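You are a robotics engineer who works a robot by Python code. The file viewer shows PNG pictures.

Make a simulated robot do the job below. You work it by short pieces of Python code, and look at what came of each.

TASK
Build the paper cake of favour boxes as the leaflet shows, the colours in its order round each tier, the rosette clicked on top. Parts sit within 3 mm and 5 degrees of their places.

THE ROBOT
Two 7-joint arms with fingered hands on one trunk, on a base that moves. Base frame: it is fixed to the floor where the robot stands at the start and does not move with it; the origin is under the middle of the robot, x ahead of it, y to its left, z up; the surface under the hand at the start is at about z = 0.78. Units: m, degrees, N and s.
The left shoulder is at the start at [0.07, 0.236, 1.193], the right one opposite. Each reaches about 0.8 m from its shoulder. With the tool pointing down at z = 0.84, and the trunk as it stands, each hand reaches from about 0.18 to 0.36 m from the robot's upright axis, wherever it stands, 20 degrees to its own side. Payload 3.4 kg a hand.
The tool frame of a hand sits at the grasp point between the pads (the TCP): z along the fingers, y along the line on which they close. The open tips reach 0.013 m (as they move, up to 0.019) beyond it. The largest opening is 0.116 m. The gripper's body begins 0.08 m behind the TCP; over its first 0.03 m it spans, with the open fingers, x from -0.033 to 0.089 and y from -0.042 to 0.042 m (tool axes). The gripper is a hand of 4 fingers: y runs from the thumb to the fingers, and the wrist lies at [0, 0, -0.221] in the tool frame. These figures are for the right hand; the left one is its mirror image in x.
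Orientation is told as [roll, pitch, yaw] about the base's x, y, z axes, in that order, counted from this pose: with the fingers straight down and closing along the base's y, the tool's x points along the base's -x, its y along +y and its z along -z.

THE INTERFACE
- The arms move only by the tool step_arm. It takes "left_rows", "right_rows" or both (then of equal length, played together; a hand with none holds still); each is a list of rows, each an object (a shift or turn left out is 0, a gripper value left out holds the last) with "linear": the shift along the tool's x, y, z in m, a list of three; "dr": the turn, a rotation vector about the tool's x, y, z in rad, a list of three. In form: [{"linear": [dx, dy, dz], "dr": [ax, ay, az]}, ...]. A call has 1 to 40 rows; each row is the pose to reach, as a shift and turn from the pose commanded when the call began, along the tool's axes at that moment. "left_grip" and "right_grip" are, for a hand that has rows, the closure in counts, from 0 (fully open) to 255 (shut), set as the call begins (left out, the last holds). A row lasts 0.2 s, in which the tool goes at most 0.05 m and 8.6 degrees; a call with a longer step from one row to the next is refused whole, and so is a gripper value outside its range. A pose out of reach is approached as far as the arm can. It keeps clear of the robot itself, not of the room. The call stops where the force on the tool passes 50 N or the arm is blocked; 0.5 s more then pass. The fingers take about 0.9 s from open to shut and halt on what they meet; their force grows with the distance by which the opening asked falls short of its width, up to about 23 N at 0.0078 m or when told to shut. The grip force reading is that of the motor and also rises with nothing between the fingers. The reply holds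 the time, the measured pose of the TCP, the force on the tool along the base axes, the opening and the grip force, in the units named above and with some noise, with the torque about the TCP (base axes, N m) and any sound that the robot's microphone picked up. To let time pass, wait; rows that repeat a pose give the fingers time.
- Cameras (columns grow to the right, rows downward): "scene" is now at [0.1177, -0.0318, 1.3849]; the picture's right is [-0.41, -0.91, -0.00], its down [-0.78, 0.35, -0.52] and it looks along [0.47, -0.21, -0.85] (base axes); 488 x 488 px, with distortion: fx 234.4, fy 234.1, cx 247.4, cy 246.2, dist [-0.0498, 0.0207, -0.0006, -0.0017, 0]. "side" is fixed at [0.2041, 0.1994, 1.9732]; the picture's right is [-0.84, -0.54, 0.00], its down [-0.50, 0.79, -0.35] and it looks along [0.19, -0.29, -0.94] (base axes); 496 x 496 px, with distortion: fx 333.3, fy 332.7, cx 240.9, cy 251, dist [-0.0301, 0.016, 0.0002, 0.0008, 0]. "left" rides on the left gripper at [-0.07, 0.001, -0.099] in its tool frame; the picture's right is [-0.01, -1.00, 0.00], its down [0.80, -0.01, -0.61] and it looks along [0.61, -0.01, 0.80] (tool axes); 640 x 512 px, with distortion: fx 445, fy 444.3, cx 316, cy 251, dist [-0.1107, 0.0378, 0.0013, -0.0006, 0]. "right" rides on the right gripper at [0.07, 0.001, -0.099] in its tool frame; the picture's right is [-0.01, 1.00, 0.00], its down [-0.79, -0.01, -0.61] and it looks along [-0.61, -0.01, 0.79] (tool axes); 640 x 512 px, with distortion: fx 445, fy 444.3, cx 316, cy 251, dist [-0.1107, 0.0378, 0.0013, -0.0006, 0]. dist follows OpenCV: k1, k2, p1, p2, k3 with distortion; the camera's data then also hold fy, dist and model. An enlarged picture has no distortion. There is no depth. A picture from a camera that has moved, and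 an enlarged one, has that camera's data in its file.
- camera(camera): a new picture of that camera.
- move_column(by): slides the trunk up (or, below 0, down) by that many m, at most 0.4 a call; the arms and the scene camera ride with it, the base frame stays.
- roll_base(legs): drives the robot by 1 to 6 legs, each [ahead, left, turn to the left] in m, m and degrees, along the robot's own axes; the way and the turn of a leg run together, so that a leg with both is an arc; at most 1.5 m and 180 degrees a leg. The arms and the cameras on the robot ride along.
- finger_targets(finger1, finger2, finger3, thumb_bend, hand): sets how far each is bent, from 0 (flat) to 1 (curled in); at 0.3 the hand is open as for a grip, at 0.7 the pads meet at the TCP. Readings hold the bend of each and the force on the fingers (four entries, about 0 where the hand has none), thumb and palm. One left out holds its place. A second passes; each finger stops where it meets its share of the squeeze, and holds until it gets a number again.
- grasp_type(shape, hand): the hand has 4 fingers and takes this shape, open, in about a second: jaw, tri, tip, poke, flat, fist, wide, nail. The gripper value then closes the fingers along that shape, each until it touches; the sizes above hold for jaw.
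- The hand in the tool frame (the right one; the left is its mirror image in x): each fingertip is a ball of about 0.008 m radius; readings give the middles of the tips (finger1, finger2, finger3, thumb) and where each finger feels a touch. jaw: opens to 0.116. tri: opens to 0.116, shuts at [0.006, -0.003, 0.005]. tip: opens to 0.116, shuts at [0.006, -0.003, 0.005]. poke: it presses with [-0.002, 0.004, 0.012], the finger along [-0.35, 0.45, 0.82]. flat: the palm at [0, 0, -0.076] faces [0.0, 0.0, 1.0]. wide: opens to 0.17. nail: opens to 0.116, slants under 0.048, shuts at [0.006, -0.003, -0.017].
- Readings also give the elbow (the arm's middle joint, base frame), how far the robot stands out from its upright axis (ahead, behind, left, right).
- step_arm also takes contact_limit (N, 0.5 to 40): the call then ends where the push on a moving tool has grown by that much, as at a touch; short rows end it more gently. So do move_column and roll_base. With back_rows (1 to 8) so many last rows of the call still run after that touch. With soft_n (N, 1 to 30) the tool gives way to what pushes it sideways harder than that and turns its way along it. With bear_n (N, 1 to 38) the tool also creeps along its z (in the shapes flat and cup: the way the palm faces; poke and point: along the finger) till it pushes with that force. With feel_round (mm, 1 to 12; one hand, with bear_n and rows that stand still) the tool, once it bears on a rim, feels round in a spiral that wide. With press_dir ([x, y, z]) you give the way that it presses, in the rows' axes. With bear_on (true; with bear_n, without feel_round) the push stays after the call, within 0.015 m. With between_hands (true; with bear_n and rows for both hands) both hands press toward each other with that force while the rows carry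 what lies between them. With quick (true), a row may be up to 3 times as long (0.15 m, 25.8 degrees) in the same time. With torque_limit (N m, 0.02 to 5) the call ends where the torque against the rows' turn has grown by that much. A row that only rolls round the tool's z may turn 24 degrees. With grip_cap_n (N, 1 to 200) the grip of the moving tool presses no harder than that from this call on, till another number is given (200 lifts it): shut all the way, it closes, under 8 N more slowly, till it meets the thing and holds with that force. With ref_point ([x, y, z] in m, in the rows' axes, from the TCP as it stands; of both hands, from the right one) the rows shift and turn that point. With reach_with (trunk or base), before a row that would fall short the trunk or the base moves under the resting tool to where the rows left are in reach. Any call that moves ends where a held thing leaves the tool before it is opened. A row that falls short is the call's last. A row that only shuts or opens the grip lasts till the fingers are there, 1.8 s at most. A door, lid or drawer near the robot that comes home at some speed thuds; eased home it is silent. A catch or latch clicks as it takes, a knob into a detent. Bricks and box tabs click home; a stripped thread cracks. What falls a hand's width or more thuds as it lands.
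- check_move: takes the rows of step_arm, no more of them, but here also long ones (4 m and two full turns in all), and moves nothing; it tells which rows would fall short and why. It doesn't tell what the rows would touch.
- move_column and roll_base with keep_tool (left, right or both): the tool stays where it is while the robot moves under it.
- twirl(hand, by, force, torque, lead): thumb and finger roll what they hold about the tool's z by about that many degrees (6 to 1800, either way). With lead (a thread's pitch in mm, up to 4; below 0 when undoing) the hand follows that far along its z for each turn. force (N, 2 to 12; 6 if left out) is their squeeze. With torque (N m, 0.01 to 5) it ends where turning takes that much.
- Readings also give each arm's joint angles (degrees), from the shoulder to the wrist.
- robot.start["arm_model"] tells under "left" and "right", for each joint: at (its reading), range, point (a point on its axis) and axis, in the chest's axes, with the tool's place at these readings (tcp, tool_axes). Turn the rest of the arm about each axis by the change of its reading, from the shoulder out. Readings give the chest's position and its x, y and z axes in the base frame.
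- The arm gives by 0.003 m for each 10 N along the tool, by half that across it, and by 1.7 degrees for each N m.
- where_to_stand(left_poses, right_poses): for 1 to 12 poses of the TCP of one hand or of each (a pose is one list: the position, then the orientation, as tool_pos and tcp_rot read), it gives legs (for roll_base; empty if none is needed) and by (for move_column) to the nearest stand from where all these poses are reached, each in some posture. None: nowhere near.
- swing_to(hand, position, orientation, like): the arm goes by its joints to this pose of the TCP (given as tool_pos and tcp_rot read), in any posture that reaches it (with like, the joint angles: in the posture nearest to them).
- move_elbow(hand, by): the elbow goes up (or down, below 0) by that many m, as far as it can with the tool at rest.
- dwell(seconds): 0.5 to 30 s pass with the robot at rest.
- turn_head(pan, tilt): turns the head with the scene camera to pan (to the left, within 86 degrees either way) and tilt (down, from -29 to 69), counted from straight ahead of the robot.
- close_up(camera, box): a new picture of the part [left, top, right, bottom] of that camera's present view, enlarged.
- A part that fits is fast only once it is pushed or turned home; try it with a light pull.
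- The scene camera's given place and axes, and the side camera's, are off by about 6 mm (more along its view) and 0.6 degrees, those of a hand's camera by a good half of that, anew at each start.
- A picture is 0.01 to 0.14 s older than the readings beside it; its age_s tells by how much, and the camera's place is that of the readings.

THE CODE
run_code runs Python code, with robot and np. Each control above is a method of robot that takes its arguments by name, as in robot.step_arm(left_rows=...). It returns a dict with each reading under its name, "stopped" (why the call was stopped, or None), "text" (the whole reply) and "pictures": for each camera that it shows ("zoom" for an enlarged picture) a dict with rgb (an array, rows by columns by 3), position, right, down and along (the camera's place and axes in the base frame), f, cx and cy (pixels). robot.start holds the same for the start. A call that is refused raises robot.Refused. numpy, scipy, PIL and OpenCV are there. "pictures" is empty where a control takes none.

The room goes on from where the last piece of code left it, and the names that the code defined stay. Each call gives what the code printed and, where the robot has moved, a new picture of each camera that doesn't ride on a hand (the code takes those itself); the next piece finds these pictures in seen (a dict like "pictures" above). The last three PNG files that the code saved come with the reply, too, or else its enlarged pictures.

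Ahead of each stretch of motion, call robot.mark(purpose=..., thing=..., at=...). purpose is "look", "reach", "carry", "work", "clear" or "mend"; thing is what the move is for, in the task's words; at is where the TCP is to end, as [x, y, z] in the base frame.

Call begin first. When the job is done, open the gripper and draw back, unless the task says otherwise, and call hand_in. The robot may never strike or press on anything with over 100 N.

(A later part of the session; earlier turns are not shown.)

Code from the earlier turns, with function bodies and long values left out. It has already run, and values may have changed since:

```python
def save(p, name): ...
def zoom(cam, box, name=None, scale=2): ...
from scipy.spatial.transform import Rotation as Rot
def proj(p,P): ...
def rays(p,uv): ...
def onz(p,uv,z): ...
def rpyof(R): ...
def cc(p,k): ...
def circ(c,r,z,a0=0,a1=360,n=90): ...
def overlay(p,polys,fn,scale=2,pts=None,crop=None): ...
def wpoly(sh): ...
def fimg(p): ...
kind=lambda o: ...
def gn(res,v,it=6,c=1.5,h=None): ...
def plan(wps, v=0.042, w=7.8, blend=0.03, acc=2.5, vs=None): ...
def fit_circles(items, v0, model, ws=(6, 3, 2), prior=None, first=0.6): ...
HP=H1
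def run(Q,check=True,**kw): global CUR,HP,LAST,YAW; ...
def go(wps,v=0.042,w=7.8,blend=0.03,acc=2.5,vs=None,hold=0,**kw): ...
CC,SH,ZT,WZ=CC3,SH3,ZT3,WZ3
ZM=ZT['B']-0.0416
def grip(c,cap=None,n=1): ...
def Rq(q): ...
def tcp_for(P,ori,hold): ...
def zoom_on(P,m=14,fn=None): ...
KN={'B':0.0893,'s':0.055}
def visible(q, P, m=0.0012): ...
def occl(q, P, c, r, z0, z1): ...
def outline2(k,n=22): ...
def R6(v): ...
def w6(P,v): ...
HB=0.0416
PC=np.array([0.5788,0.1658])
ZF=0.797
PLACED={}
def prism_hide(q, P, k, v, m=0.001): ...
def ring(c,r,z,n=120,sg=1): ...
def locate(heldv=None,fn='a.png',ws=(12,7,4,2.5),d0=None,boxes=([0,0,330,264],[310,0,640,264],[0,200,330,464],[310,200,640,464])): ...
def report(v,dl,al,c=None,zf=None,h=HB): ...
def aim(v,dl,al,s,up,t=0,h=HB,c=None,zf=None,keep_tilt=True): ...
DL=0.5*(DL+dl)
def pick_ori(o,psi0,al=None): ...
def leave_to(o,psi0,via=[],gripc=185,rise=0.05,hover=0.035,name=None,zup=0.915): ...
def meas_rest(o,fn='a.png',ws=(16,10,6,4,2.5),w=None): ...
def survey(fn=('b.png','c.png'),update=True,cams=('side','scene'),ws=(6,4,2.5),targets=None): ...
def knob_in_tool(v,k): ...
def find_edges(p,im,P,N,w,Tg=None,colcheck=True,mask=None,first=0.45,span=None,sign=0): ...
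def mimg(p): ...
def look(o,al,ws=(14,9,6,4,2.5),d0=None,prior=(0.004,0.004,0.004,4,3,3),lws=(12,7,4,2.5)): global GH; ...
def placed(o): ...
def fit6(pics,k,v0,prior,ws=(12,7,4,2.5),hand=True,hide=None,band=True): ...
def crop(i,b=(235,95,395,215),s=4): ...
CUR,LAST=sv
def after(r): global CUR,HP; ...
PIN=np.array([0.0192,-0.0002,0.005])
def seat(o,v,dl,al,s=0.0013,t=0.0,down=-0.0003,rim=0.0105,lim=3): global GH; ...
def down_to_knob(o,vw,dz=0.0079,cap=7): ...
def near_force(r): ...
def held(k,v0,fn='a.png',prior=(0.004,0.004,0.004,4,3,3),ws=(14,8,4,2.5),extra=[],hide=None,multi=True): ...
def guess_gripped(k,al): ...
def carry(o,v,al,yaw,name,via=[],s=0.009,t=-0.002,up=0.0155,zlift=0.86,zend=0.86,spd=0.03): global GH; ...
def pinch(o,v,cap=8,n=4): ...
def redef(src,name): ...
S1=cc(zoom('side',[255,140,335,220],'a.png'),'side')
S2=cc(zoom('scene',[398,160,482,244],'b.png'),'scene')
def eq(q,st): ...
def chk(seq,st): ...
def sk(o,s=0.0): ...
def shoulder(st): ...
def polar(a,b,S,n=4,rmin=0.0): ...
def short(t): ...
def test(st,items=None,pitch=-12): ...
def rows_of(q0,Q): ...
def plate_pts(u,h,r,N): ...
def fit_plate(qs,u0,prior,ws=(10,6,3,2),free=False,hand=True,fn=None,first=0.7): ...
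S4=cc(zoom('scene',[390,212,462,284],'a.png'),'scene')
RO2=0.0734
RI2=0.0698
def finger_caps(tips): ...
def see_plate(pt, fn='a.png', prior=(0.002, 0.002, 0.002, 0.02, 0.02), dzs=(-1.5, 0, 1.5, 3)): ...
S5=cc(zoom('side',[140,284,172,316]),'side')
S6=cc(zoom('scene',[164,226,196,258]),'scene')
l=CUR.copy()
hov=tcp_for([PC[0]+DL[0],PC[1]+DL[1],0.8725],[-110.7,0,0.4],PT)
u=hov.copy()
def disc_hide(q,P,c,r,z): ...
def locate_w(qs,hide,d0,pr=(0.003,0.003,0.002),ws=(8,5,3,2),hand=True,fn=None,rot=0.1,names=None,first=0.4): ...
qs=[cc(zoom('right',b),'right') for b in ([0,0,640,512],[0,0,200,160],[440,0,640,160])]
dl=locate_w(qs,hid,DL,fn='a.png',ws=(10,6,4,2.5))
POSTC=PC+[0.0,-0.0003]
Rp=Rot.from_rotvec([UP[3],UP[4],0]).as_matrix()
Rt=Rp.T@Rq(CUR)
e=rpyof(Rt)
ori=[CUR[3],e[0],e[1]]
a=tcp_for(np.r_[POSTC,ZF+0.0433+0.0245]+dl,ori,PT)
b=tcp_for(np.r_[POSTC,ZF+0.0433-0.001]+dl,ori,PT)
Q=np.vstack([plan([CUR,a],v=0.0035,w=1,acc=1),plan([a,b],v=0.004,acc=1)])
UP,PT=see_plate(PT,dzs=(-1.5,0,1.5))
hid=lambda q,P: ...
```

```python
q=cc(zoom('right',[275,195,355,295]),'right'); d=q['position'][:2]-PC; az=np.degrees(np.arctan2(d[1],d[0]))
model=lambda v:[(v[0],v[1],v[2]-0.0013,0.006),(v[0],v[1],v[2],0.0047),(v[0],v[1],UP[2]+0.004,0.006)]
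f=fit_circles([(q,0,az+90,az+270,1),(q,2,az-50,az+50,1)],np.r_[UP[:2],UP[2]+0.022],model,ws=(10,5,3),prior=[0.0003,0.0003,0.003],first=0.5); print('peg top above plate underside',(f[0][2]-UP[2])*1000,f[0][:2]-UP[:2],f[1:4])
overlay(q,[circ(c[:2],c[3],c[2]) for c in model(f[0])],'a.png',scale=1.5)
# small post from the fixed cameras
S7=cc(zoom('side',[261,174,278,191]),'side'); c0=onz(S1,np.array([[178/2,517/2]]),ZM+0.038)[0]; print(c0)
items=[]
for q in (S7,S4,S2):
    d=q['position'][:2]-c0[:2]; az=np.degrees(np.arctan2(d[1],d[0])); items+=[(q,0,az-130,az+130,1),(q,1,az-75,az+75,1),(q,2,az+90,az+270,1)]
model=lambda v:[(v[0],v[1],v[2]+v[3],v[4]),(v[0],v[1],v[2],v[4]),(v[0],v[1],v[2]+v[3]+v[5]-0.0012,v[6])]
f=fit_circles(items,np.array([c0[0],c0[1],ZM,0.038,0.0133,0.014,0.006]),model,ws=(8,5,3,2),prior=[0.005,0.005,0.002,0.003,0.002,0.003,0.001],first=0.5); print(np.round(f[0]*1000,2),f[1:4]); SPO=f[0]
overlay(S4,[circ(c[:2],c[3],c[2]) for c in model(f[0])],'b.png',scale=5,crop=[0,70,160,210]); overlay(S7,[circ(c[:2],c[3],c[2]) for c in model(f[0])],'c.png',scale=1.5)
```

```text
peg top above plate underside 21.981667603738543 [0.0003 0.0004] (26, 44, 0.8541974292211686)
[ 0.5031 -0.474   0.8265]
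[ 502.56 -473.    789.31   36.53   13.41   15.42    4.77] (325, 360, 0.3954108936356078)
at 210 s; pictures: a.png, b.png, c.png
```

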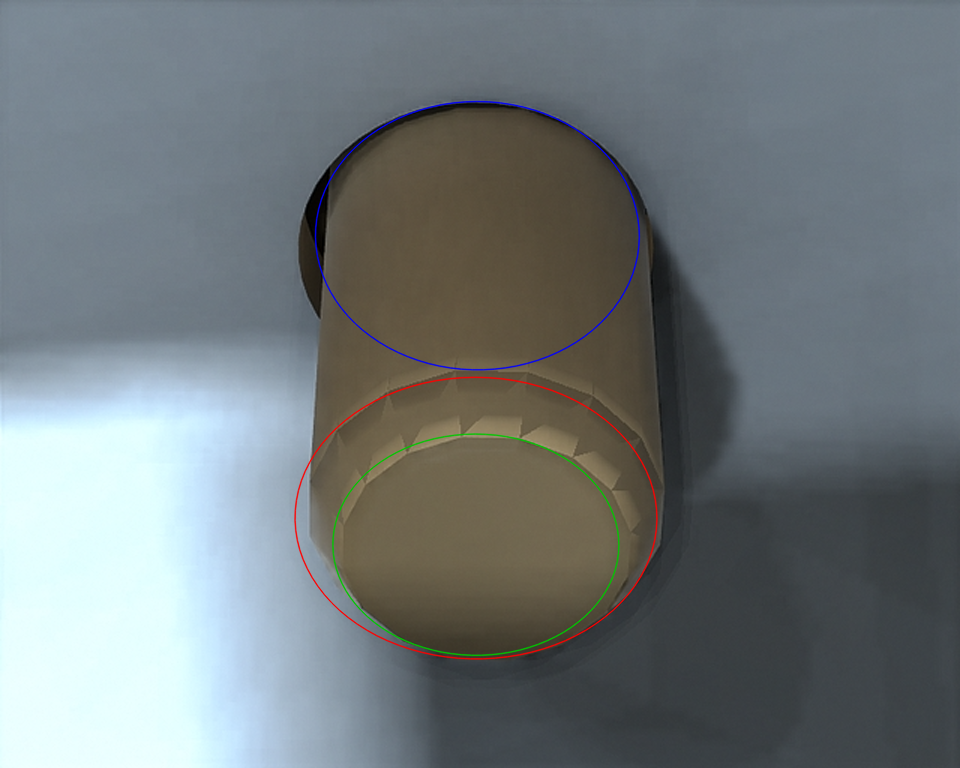

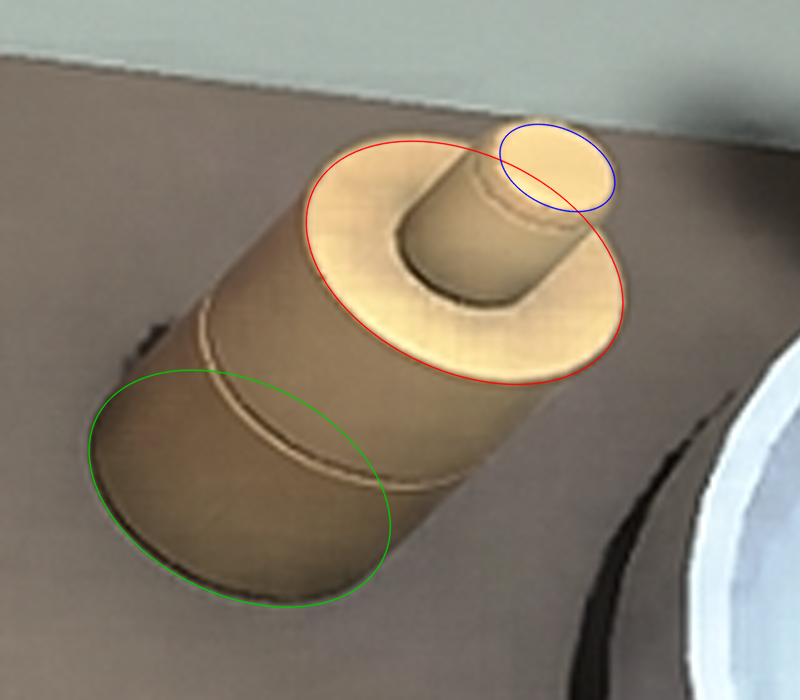

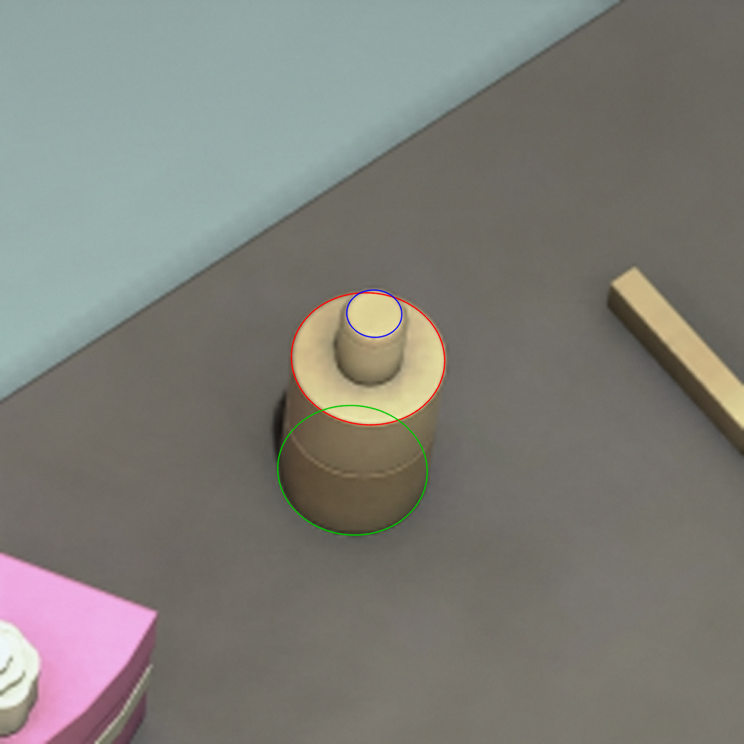

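```python
PR2=0.0136; PH2=0.0373; PG2=0.014; ZF2=ZF+0.0433+0.004; ZR2=ZF2+0.008; PC2=POSTC.copy(); POSTC2=POSTC.copy()
ori=[-111,0,0]
robot.mark(purpose='reach',thing='small post',at=tcp_for([SPO[0],SPO[1],0.816],ori,PIN)[:3].tolist())
h=tcp_for([SPO[0],SPO[1],0.868],ori,PIN); u=h.copy(); u[2]=0.895; l=CUR.copy(); l[2]=0.905
s0=CUR.copy(); s0[2]+=0.0002; st_=CUR.copy(); st_[2]+=0.0012
Q=plan([st_,l,u,h],vs=[0.026,0.044,0.025],blend=0.03)
r=run(np.vstack([s0,st_,Q]),right_grip=16)
save(HP,'a.png'); z=zoom('scene',[130,195,240,305],'c.png')
```

```text
t 216.7 stop None pos [0.497, -0.4903, 0.8705] rot [0.0, 0.1, -110.8] F [0.2, 0.5, 0.9] T [-0.03, 0.01, -0.01] w 0.1598 gf 0.0
   q [44.6, 106.8, -75.8, 89.9, 103.8, -60.8, 13.8] elbow [0.2344, -0.4313, 1.2343] chest [0.0926, 0.0565, 1.1932] ff [0.0, 0.0, 0.0, 0.0, 0.0, 0.0]
   >> right joints allow a turn about the tool's z of: [160.0, -180.0]
   rows 23 err mm [ 1.   0.9 -3.1] deg [ 0.27 -0.09  0.27]
at 217 s; pictures: scene, side, a.png, c.png
```

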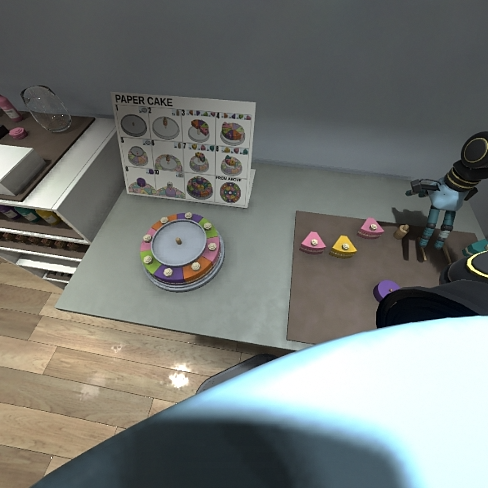

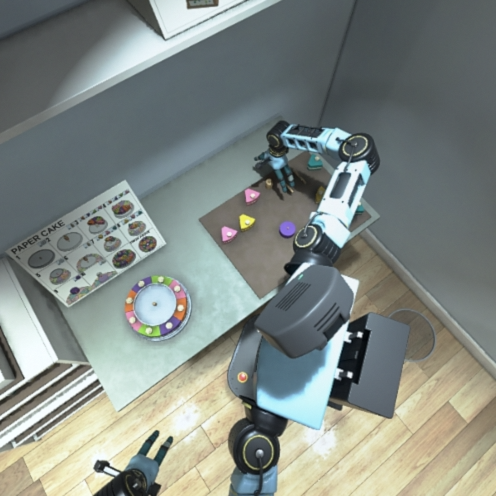

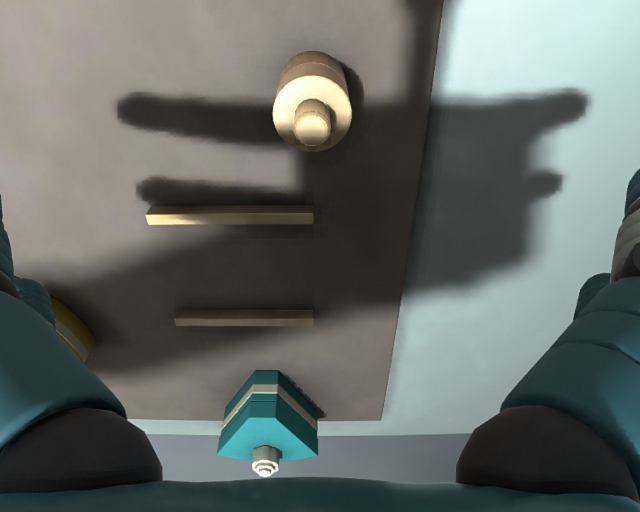

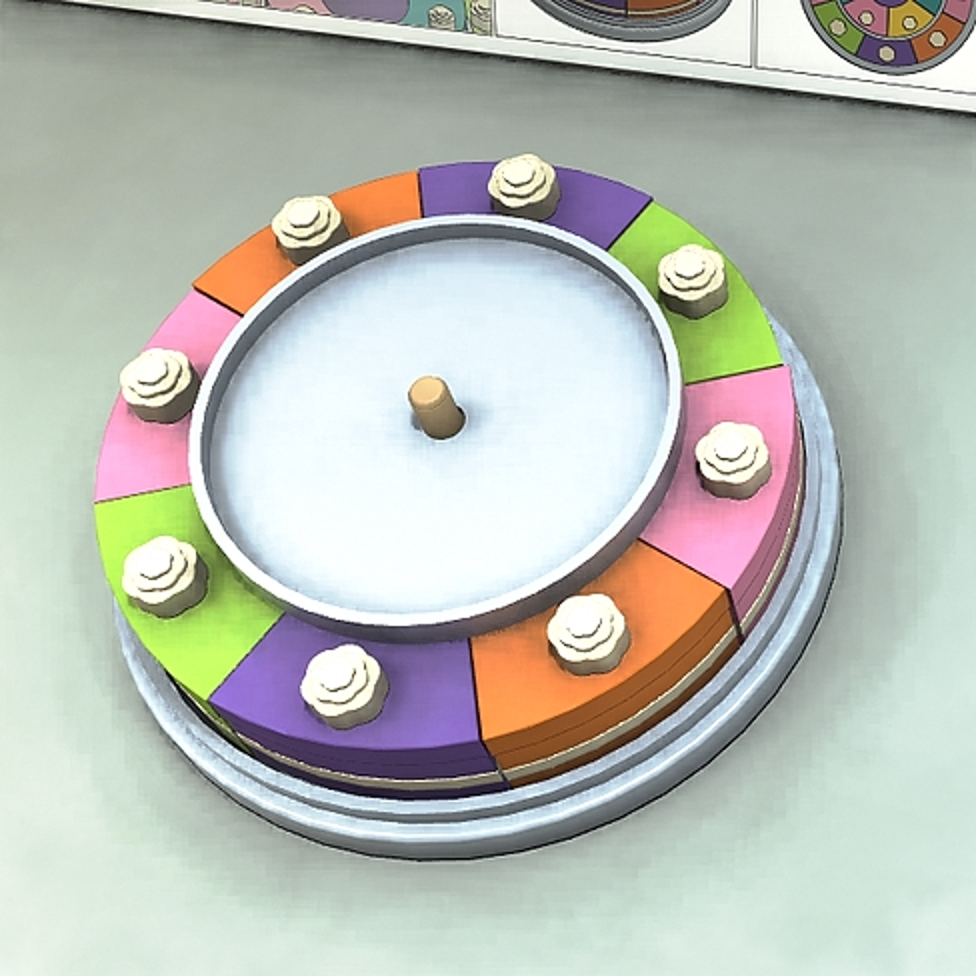

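```python
def cake_pics():
    out=[]
    for k in ('side','scene'):
        full=cc(robot.camera(camera=k)['pictures'][k],k); uv=proj(full,np.vstack([circ(PC,0.12,ZF),circ(PC,0.108,ZF+HB+0.015),circ(PC,0.03,0.93)])); lo=uv.min(0)-3; hi=uv.max(0)+3
        out.append(cc(zoom(k,[int(lo[0]),int(lo[1]),int(hi[0]),int(hi[1])]),k))
    return out
hid2=lambda q,P: disc_hide(q,P,PC2,RO2+0.002,ZR2)|(np.linalg.norm(P[:,:2]-PC2,axis=1)<RO2+0.003)
for q in cake_pics():
    dq=locate_w([q],hid2,np.zeros(3),pr=(0.003,0.003,1e-5),hand=False,ws=(6,4,2.5),rot=0.001)
    u=fit_plate([q],np.r_[PC2+dq[:2],ZF+0.0433,0,0],[0.002,0.002,1e-5,1e-4,1e-4],ws=(3.4,2.5,2),hand=False); print('   small plate - PC mm',np.round((u[:2]-dq[:2]-PC)*1000,2))
    d=q['position'][:2]-PC; az=np.degrees(np.arctan2(d[1],d[0]))
    f=fit_circles([(q,0,0,350,1)],PC2+dq[:2],lambda v:[(v[0],v[1],ZF+0.0653,0.0047)],ws=(3,2),prior=[0.002,0.002],first=0.5); print('   peg - PC',np.round((f[0]-dq[:2]-PC)*1000,2),f[1:4])
def see_post(u0,prior=(0.004,0.004,0.002,0.002,0.002),ws=(14,8,4,2.5),fn='a.png',free=False):
    # u: centre of the body's top face, tilts
    u=np.r_[u0[:5],PR2,PH2,PG2]; u0=u.copy(); pr=np.r_[prior,[0.0005 if free else 1e-6,0.001 if free else 1e-6,0.001 if free else 1e-6]]
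    an=np.radians(np.arange(0,360,5.)); N=np.c_[np.cos(an),np.sin(an),0*an]
    G=lambda u:[(0,u[5],'top'),(-u[6],u[5],'foot'),(u[7],0.0047,'peg'),(0,0.006,'pegfoot')]
    q=zoom_on(np.vstack([plate_pts(u,h,rr+0.003,N) for h,rr,_ in G(u)]),m=22)
    for w in ws:
        M=[]
        for ci,(h,rr,nm) in enumerate(G(u)):
            P=plate_pts(u,h,rr,N); D=q['position']-P; D[:,2]=0; fac=(D*N).sum(1)/np.linalg.norm(D,axis=1); m=visible(q,P,0.002)
            if nm=='top': m&=~occl(q,P,u[:3],0.0075,u[2],u[2]+PG2)
            if nm=='foot': m&=fac>0.25
            if nm=='peg': m&=(w<4.5)&(fac>-0.3)
            if nm=='pegfoot': m&=(fac>0.3)&(w<4.5)
            if m.sum()<3: continue
            e,n,ok=find_edges(q,fimg(q),P,N,w,colcheck=False,first=0.6,mask=m)
            if ok.sum()>3: M.append((ci,N[ok],e[ok],n[ok]))
        def res(x):
            g=G(x); r=np.concatenate([((proj(q,plate_pts(x,g[ci][0],g[ci][1],Nn))-e)*n).sum(1)/(1.0 if ci<2 else 2.0) for ci,Nn,e,n in M]); return np.r_[r,(x-u0)/pr],len(r)
        u,r,cov=gn(res,u,c=max(1,w/2))
    R=Rq(CUR); print('post top',np.round(u[:3]*1000,1),'tilt',np.round(np.degrees(u[3:5]),2),np.round(u[5:]*1000,2),'in',int((np.abs(r)<2).sum()),'of',len(r),'sd',np.round(np.sqrt(np.diag(cov))[:5]*1000,2),'in tool',np.round(R.T@(u[:3]-CUR[:3])*1000,1))
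    if fn: overlay(q,[plate_pts(u,h,rr,N) for h,rr,nm in G(u)],fn,scale=1.4,pts=np.vstack([m[2] for m in M]))
    return u
c0=onz(cc(HP,'right'),np.array([[312,113.]]),ZM+PH2)[0]; print(c0)
US=see_post(np.r_[c0,0,0],free=True,prior=(0.004,0.004,0.0012,0.002,0.002))
```

```text
cake shift mm [-0.25  0.27 -0.  ] deg [-0.  0.  0.] sd [0.03 0.03 0.01] in 358 of 358
plate [578.4 165.3 840.3] tilt [0. 0.] [73.4 69.8  6.5] in 201 of 203 sd [0.03 0.04 0.01] [('out', 120), ('in', 42), ('floor', 13), ('hole', 20)]
   small plate - PC mm [-0.1 -0.8]
   peg - PC [-0.38 -0.1 ] (72, 72, 0.15307649715171334)
cake shift mm [ 0.25  0.17 -0.  ] deg [-0.  0. -0.] sd [0.04 0.03 0.01] in 328 of 328
plate [578.8 165.  840.3] tilt [-0.  0.] [73.4 69.8  6.5] in 269 of 271 sd [0.03 0.03 0.01] [('out', 120), ('in', 54), ('floor', 43), ('hole', 21), ('foot', 25)]
   small plate - PC mm [-0.24 -0.95]
   peg - PC [-0.44 -0.43] (72, 72, 0.32596442949387056)
[ 0.5036 -0.4725  0.8258]
post top [ 503.2 -473.7  824.5] tilt [-0.05  0.04] [13.52 37.17 12.72] in 156 of 156 sd [0.11 0.26 0.81 1.73 1.3 ] in tool [17.4  0.1 45.4]
at 217 s; pictures: a.png
```

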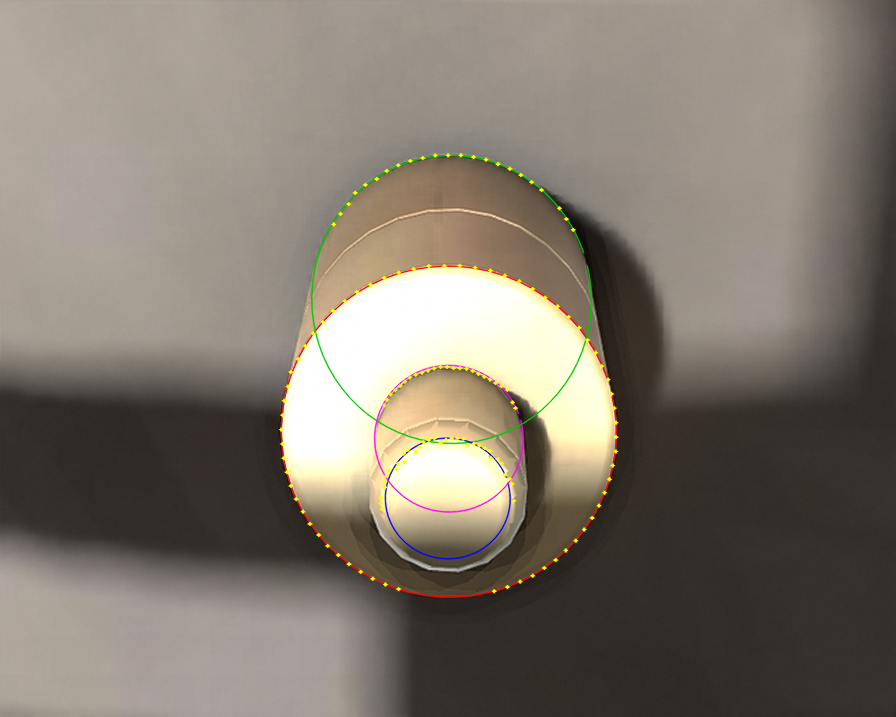

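```python
PC2=PC+[-0.00017,-0.00087]; PEG1=PC+[-0.0004,-0.0003]; POSTC=PEG1.copy(); POSTC2=PEG1.copy(); PR2=0.0135; PH2=0.0372
tg=tcp_for([US[0],US[1],US[2]-0.010],[-111,0,0],PIN); t1=tg.copy(); t1[2]+=0.03
r=go([t1,tg],vs=[0.011,0.011],blend=0.012,acc=1.5,right_grip=196,grip_cap_n=9); print(r['right_fingertips'])
US=see_post(US,ws=(10,6,4,2.5))
```

```text
t 218.7 stop None pos [0.4955, -0.4924, 0.8214] rot [0.2, -0.3, -111.3] F [0.1, -0.1, -0.2] T [0.01, 0.01, 0.01] w 0.0457 gf 2.1
   q [42.0, 101.6, -80.1, 85.8, 103.4, -53.7, 13.8] elbow [0.2514, -0.4289, 1.2183] chest [0.0926, 0.0565, 1.1932] ff [0.0, 0.0, 0.0, 0.0, 0.0, 0.0]
   >> right joints allow a turn about the tool's z of: [160.0, -180.0]
   rows 7 err mm [-0.8 -0.1  1.8] deg [-0.12  0.14 -0.2 ]
[[0.0188, 0.032, 0.0046], [-0.0191, 0.0319, 0.0051], [-0.0188, -0.0316, 0.0054], [0.0187, -0.0295, 0.0036]]
post top [ 503.3 -473.2  825.9] tilt [-0.15  0.05] [13.5 37.2 14. ] in 151 of 152 sd [0.02 0.05 0.11 0.96 1.09] in tool [20.1  0.5 -4.7]
at 219 s; pictures: scene, side, a.png
```

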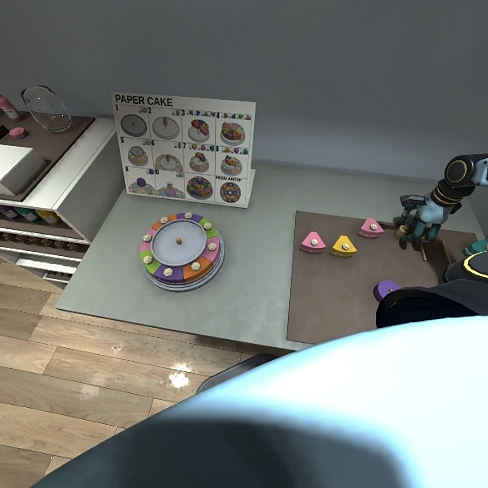

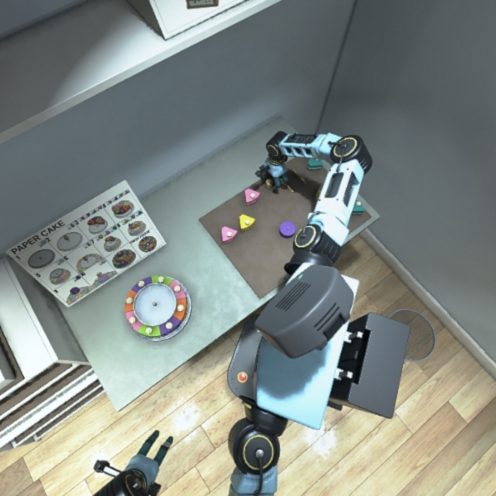

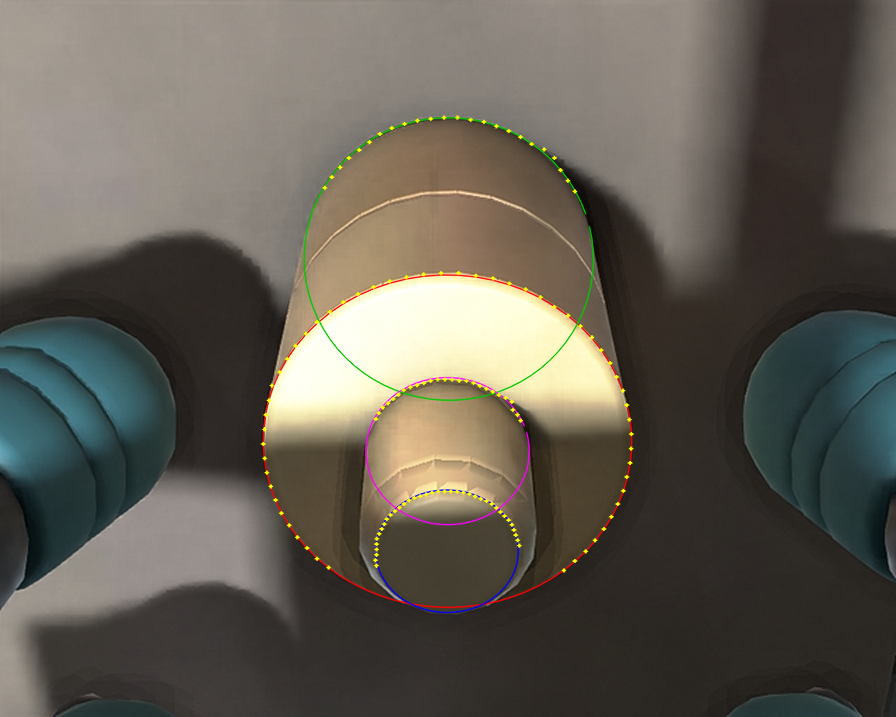

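```python
r=robot.step_arm(right_rows=[{'linear':[0.0009,0.0003,0],'dr':[0,0,0]}]*4,right_grip=255,grip_cap_n=8); after(r); print(r['right_fingertips'])
if near_force(r)<5: r=grip(255,8,2)
US=see_post(US,ws=(14,8,4,2.5),prior=(0.003,0.003,0.002,0.03,0.03))
```

```text
t 220.8 stop None pos [0.4967, -0.4917, 0.8191] rot [0.2, -0.3, -111.3] F [0.9, -0.5, 0.0] T [-0.02, 0.01, 0.01] w 0.0153 gf 4.6
   q [42.0, 101.4, -80.0, 85.7, 103.2, -53.8, 14.0] elbow [0.2524, -0.4321, 1.2188] chest [0.0927, 0.0565, 1.1932] ff [2.5, 0.0, 0.0, 0.1, 2.4, 0.0]
   >> right joints allow a turn about the tool's z of: [160.0, -180.0]
    right_touch: [[0.0188, 0.013, 0.0052], -, -, [0.0193, -0.0132, 0.0048]]
[[0.0191, 0.0203, 0.0046], [-0.0194, 0.0077, 0.0041], [-0.0192, -0.0059, 0.0046], [0.0195, -0.0207, 0.0049]]
t 221.4 stop None pos [0.4967, -0.4918, 0.8191] rot [0.2, -0.3, -111.3] F [-0.3, -0.2, -0.1] T [0.01, 0.03, 0.02] w 0.0143 gf 7.4
   q [42.0, 101.4, -80.0, 85.7, 103.2, -53.8, 14.0] elbow [0.2524, -0.4321, 1.2188] chest [0.0927, 0.0565, 1.1932] ff [7.0, 0.1, 0.0, 0.0, 7.0, 0.1]
   >> right joints allow a turn about the tool's z of: [160.0, -180.0]
    right_touch: [[0.0193, 0.0128, 0.0055], -, -, [0.0193, -0.0126, 0.0036]]
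   tips [[0.0189, 0.0183, 0.0051], [-0.0197, 0.0058, 0.0042], [-0.0195, -0.0048, 0.005], [0.0193, -0.0192, 0.0046]]
post top [ 504.  -474.1  825.4] tilt [-0.3   0.15] [13.5 37.2 14. ] in 140 of 140 sd [0.03 0.06 0.13 1.15 1.3 ] in tool [19.1  0.4 -5.7]
at 221 s; pictures: scene, side, a.png
```

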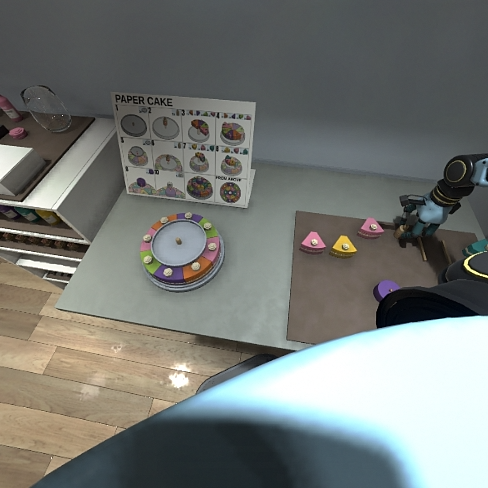

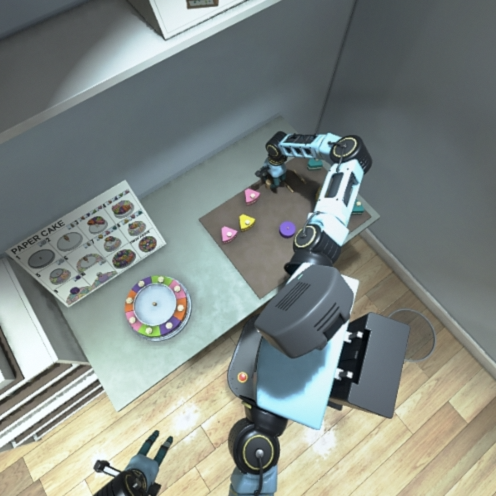

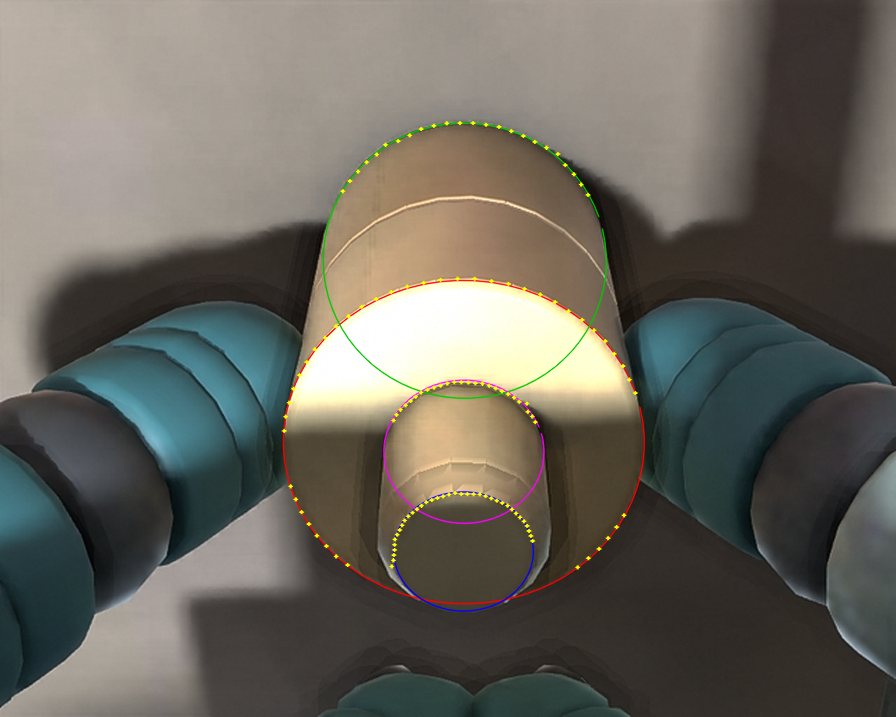

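```python
TIER=2
def post_bottom(u): return u[:3]-Rot.from_rotvec([u[3],u[4],0]).as_matrix()[:,2]*PH2
R=Rq(CUR); PB=R.T@(post_bottom(US)-CUR[:3]); PTOP=R.T@(US[:3]-CUR[:3]); print(PB)
DL=np.array([0.0009,0.0001,-0.0006])
ori=[-111,CUR[4],CUR[5]]; hov=tcp_for(np.r_[PEG1,0.8723]+DL,ori,PB); u=hov.copy(); u[2]+=0.018; l=CUR.copy(); l[2]+=0.078
robot.mark(purpose='carry',thing='small post',at=tcp_for(np.r_[PEG1,ZF2],ori,PB)[:3].tolist())
r=go([l,u,hov],vs=[0.02,0.033,0.014],w=6,blend=0.025,acc=3)
R=Rq(CUR); ax=R@(PTOP-PB); ax/=np.linalg.norm(ax)
US=see_post(np.r_[CUR[:3]+R@PTOP,-ax[1],ax[0]],ws=(14,8,4,2.5),prior=(0.003,0.003,0.002,0.05,0.05)); save(HP,'b.png')
```

```text
[0.0191 0.0003 0.0315]
t 228.2 stop None pos [0.5726, 0.1482, 0.9058] rot [0.3, -0.2, -111.3] F [0.0, -0.3, 0.1] T [-0.04, 0.02, -0.04] w 0.0132 gf 7.9
   q [66.9, 12.0, -71.6, 80.3, 64.9, -98.4, 95.7] elbow [0.4652, -0.1377, 1.0976] chest [0.0954, 0.0592, 1.195] ff [7.2, 0.0, 0.0, 0.0, 7.1, 0.1]
   >> right joints allow a turn about the tool's z of: [80.0, -270.0]
    right_touch: [[0.0195, 0.0137, 0.0047], -, -, [0.0191, -0.0123, 0.0031]]
   rows 28 err mm [0.4 1.1 1.9] deg [-0.14  0.29  0.16]
post top [579.8 166.7 910.2] tilt [-0.03 -0.34] [13.5 37.2 14. ] in 137 of 137 sd [0.03 0.06 0.13 1.11 1.32] in tool [18.9  0.4 -5. ]
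at 228 s; pictures: scene, side, a.png, b.png
```

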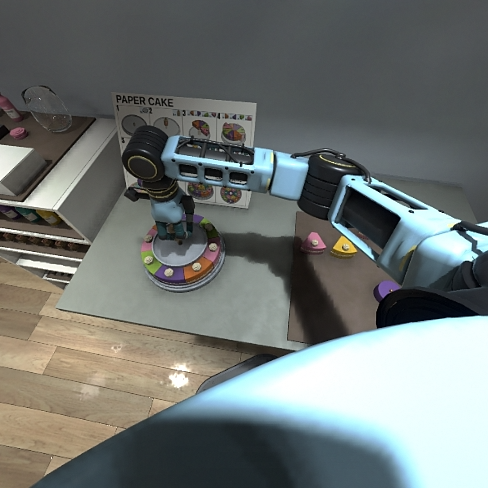

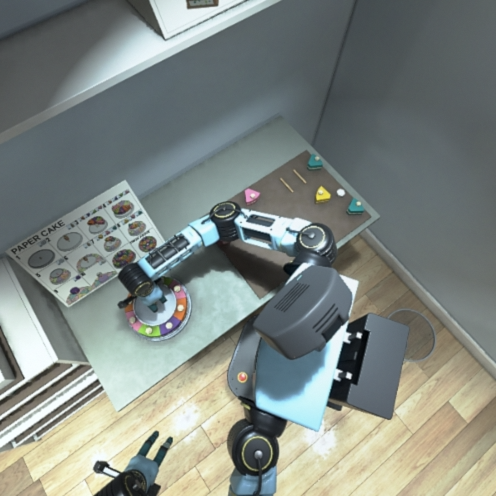

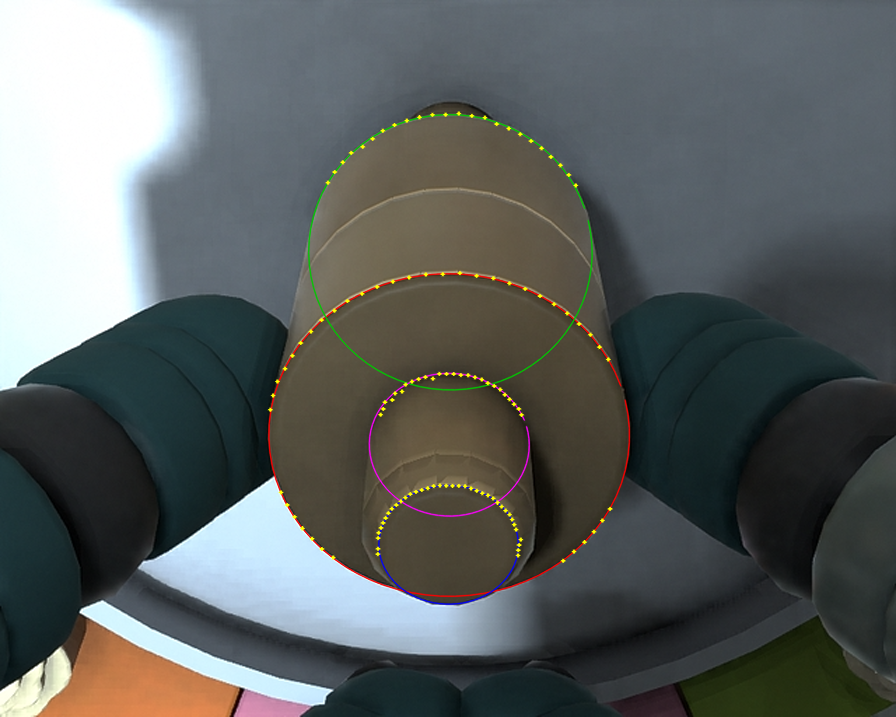

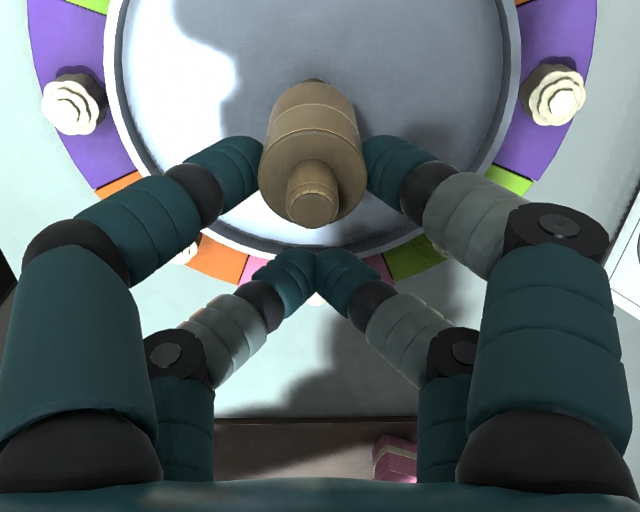

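```python
POST2_ON=False; BOX_ON=False
def feats2(q,d):
    F=[]; o_=q['position']-d
    def facing(P,N): return ((o_-P)*N).sum(1)/np.linalg.norm(o_-P,axis=1)
    P,N=ring(PC2,RO2,ZR2,180,1); f=facing(P,N); F.append(('rim out',P[f<0.1],N[f<0.1],0.8,99)); F.append(('rim out2',P[f>=0.1],N[f>=0.1],0.7,3.5))
    P,N=ring(PC2,RI2,ZR2,180,-1); s=facing(P,N)>0.2; F.append(('rim in',P[s],N[s],0.7,3.5))
    P,N=ring(PC2,RI2,ZF2,180,1); s=facing(P,N)<-0.35; F.append(('floor',P[s],N[s],0.7,3.5))
    if POST2_ON and not BOX_ON:
        P,N=ring(POSTC2,PR2,ZF2+PH2,48); F.append(('post top',P,N,0.6,99))
        P,N=ring(POSTC2,PR2,ZF2,48); s=facing(P,N)>0.1; F.append(('post foot',P[s],N[s],0.8,99))
        P,N=ring(POSTC2,0.0047,ZF2+PH2+PG2,24); s=facing(P,N)>-0.1; F.append(('peg',P[s],N[s],0.6,3.5))
    for o,v in PLACED.items():
        P,N=outline2(kind(o),24 if kind(o)=='B' else 14); F.append((o,w6(P,v),N@R6(v).T,0.4,99))
    return F
def mask2(q,name,P,d):
    m=np.ones(len(P),bool); big=name[0].isupper()
    for o,v in PLACED.items():
        v=v.copy(); v[:3]+=d; k=kind(o)
        if k=='s' and o!=name: m&=~prism_hide(q,P,k,v,0.0008 if not (name in PLACED and not big) else 0.0)
        m&=~occl(q,P,w6(np.array([[KN[k],0,0]]),v)[0],0.013 if k=='B' else 0.0105,v[2],v[2]+0.016)
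    if big: m&=~disc_hide(q,P,PC2+d[:2],RO2+0.0025,ZR2+d[2])&(np.linalg.norm(P[:,:2]-PC2-d[:2],axis=1)>RO2+0.003)
    if POST2_ON:
        if not name.startswith(('post','peg')): m&=~occl(q,P,np.r_[POSTC2,0]+d,PR2+0.001,ZF2+d[2],ZF2+PH2+d[2])
        if name!='peg': m&=~occl(q,P,np.r_[POSTC2,0]+d,0.0075,ZF2+PH2+0.001+d[2],ZF2+PH2+PG2+d[2])
    if BOX_ON: m&=~occl(q,P,np.r_[POSTC2,0]+d,RB+0.0015,ZF2+PH2+d[2],ZF2+PH2+HBX+d[2])
    return m
def locate2(hide=None,d0=None,ws=(10,6,3.4,2.5),fn='a.png',pr=(0.002,0.002,0.0015),qs=None,hand=True,extra=[],rot=0.1,only=None,quiet=False):
    if qs is None: qs=[cc(zoom('right',b),'right') for b in ([0,0,330,264],[310,0,640,264],[0,200,330,464],[310,200,640,464])]
    u=np.r_[DL if d0 is None else d0,0,0,0]; u0=u.copy(); piv=np.r_[PC,0.86]
    mv=lambda P,u:(P-piv)@Rot.from_rotvec(u[3:]).as_matrix().T+piv+u[:3]
    for w in ws:
        M=[]
        for q in qs:
            for name,P,N,first,wmax in feats2(q,u[:3]):
                if len(P)==0 or w>wmax or (only and not only(name)): continue
                Pw=mv(P,u); m=mask2(q,name,Pw,u[:3])&(((Pw-q['position'])@q['along'])>0.03)
                if hand: m&=visible(q,Pw,0.002)
                if hide is not None: m&=~hide(q,Pw)
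                if m.sum()<3: continue
                e,n,ok=find_edges(q,fimg(q),Pw[m],N[m],w,colcheck=False,first=first)
                if ok.sum()>=3: M.append((q,name,P[m][ok],e[ok],n[ok]))
        def res(u):
            r=np.concatenate([((proj(q,mv(P,u))-e)*n).sum(1)/(1.0 if hand else 0.5) for q,name,P,e,n in M]); return np.r_[r,(u-u0)/np.r_[pr,np.radians([rot]*3)]],len(r)
        u,r,cov=gn(res,u,c=max(1,w/2.5))
    cnt={}; i=0
    for q,name,P,e,n in M:
        rr=r[i:i+len(e)]; i+=len(e); a=cnt.setdefault(name,[0,0]); a[0]+=int((np.abs(rr)<1.6).sum()); a[1]+=len(e)
    if not quiet: print('map->cam mm',np.round(u[:3]*1000,2),'deg',np.round(np.degrees(u[3:]),2),'sd',np.round(np.sqrt(np.diag(cov))[:3]*1000,2),' '.join('%s %d/%d'%(k,*a) for k,a in cnt.items()))
    if fn:
        hp=cc(HP,'right') if hand else qs[0]
        polys=[mv(w6(wpoly(SH[kind(o)]),v),u) for o,v in PLACED.items() if kind(o)=='s']+[mv(circ(PC2,RO2,ZR2,n=200),u)]
        if POST2_ON: polys+=[mv(circ(POSTC2,PR2,ZF2+PH2),u)]
        polys=[P for P in polys if (((P-hp['position'])@hp['along'])>0.03).all()]+extra
        overlay(hp,polys,fn,scale=1.7,pts=np.vstack([proj(hp,q['position']+rays(q,e)*0.1) for q,name,P,e,n in M]))
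    return u[:3]
pb=post_bottom(US); hp_=lambda q,P: occl(q,P,US,PR2+0.002,pb[2],US[2]+0.014)
dl=locate2(hp_,fn='a.png'); print('post foot - peg top mm',np.round((pb-dl-[*PEG1,ZF+0.0653])*1000,1))
z=zoom('scene',[160,215,200,255],'b.png')
```

```text
map->cam mm [ 1.59  1.55 -0.5 ] deg [ 0.03 -0.03 -0.15] sd [0.05 0.07 0.04] rim out 74/74 rim in 76/76 floor 17/20 V2 0/17 G1 0/3 V1 20/20 G2 10/11 O2 1/5
post foot - peg top mm [ 0.1 -0.4 11.2]
at 228 s; pictures: a.png, b.png
```

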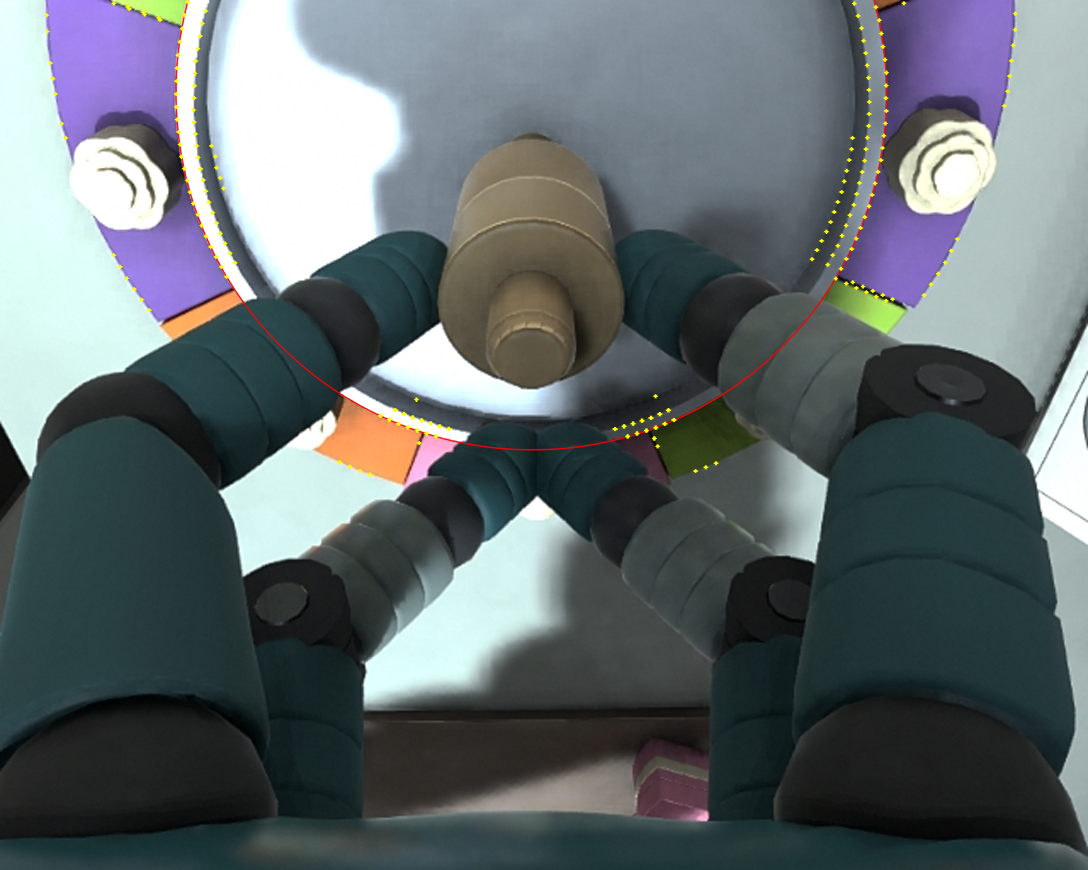

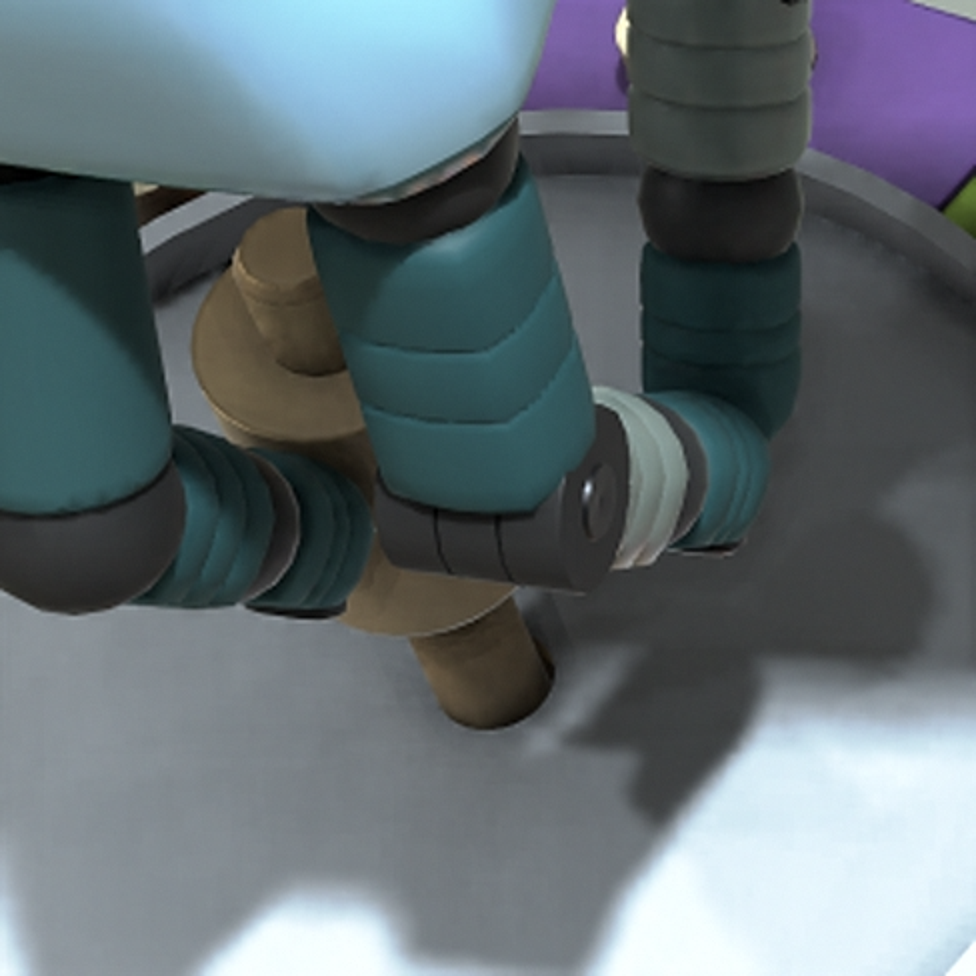

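```python
R=Rq(CUR); PB=R.T@(pb-CUR[:3]); PTOP=R.T@(US[:3]-CUR[:3])
Rp=Rot.from_rotvec([US[3],US[4],0]).as_matrix(); e=rpyof(Rp.T@R); ori=[CUR[3],e[0],e[1]]
a=tcp_for(np.r_[PEG1,ZF+0.0653+0.002]+dl,ori,PB); b=tcp_for(np.r_[PEG1,ZF2-0.0015]+dl,ori,PB)
Q=np.vstack([plan([CUR,a],v=0.0045,w=1,acc=1),plan([a,b],v=0.004,acc=1)])
r=run(Q,contact_limit=3)
R=Rq(CUR); ax=R@(PTOP-PB); ax/=np.linalg.norm(ax)
US=see_post(np.r_[CUR[:3]+R@PTOP,-ax[1],ax[0]],ws=(14,8,4,2.5),prior=(0.003,0.003,0.002,0.05,0.05),fn='b.png'); pb=post_bottom(US)
dl=locate2(hp_,d0=dl,fn='a.png'); print('post foot - seat mm',np.round((pb-dl-[*PEG1,ZF2])*1000,1))
z=zoom('scene',[160,215,200,255],'c.png')
```

```text
t 230.7 stop None pos [0.574, 0.1491, 0.8752] rot [-0.2, -0.4, -111.2] F [0.0, -0.4, 0.9] T [0.0, 0.02, -0.02] w 0.0133 gf 7.9
   q [64.4, 11.4, -72.9, 77.4, 63.1, -95.3, 94.1] elbow [0.4613, -0.1353, 1.0833] chest [0.0954, 0.0593, 1.195] ff [7.2, 0.0, 0.0, 0.0, 7.4, 0.1]
   >> right joints allow a turn about the tool's z of: [100.0, -270.0]
    right_touch: [[0.0191, 0.0131, 0.0039], -, -, [0.0192, -0.0126, 0.0035]]
   rows 11 err mm [-0.2 -1.2 -0.7] deg [ 0.03 -0.44 -0.1 ]
post top [579.8 165.8 878.8] tilt [0.13 0.25] [13.5 37.2 14. ] in 139 of 139 sd [0.03 0.05 0.13 1.08 1.24] in tool [18.9  0.4 -5.1]
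map->cam mm [ 0.69 -0.11 -1.98] deg [ 0.29 -0.01  0.2 ] sd [0.05 0.05 0.03] rim out 56/56 rim in 52/54 floor 26/30 V2 6/7 G1 5/5 O1 0/4 V1 9/9
post foot - seat mm [ 0.6  0.5 -0.7]
at 231 s; pictures: scene, side, b.png, a.png, c.png
```

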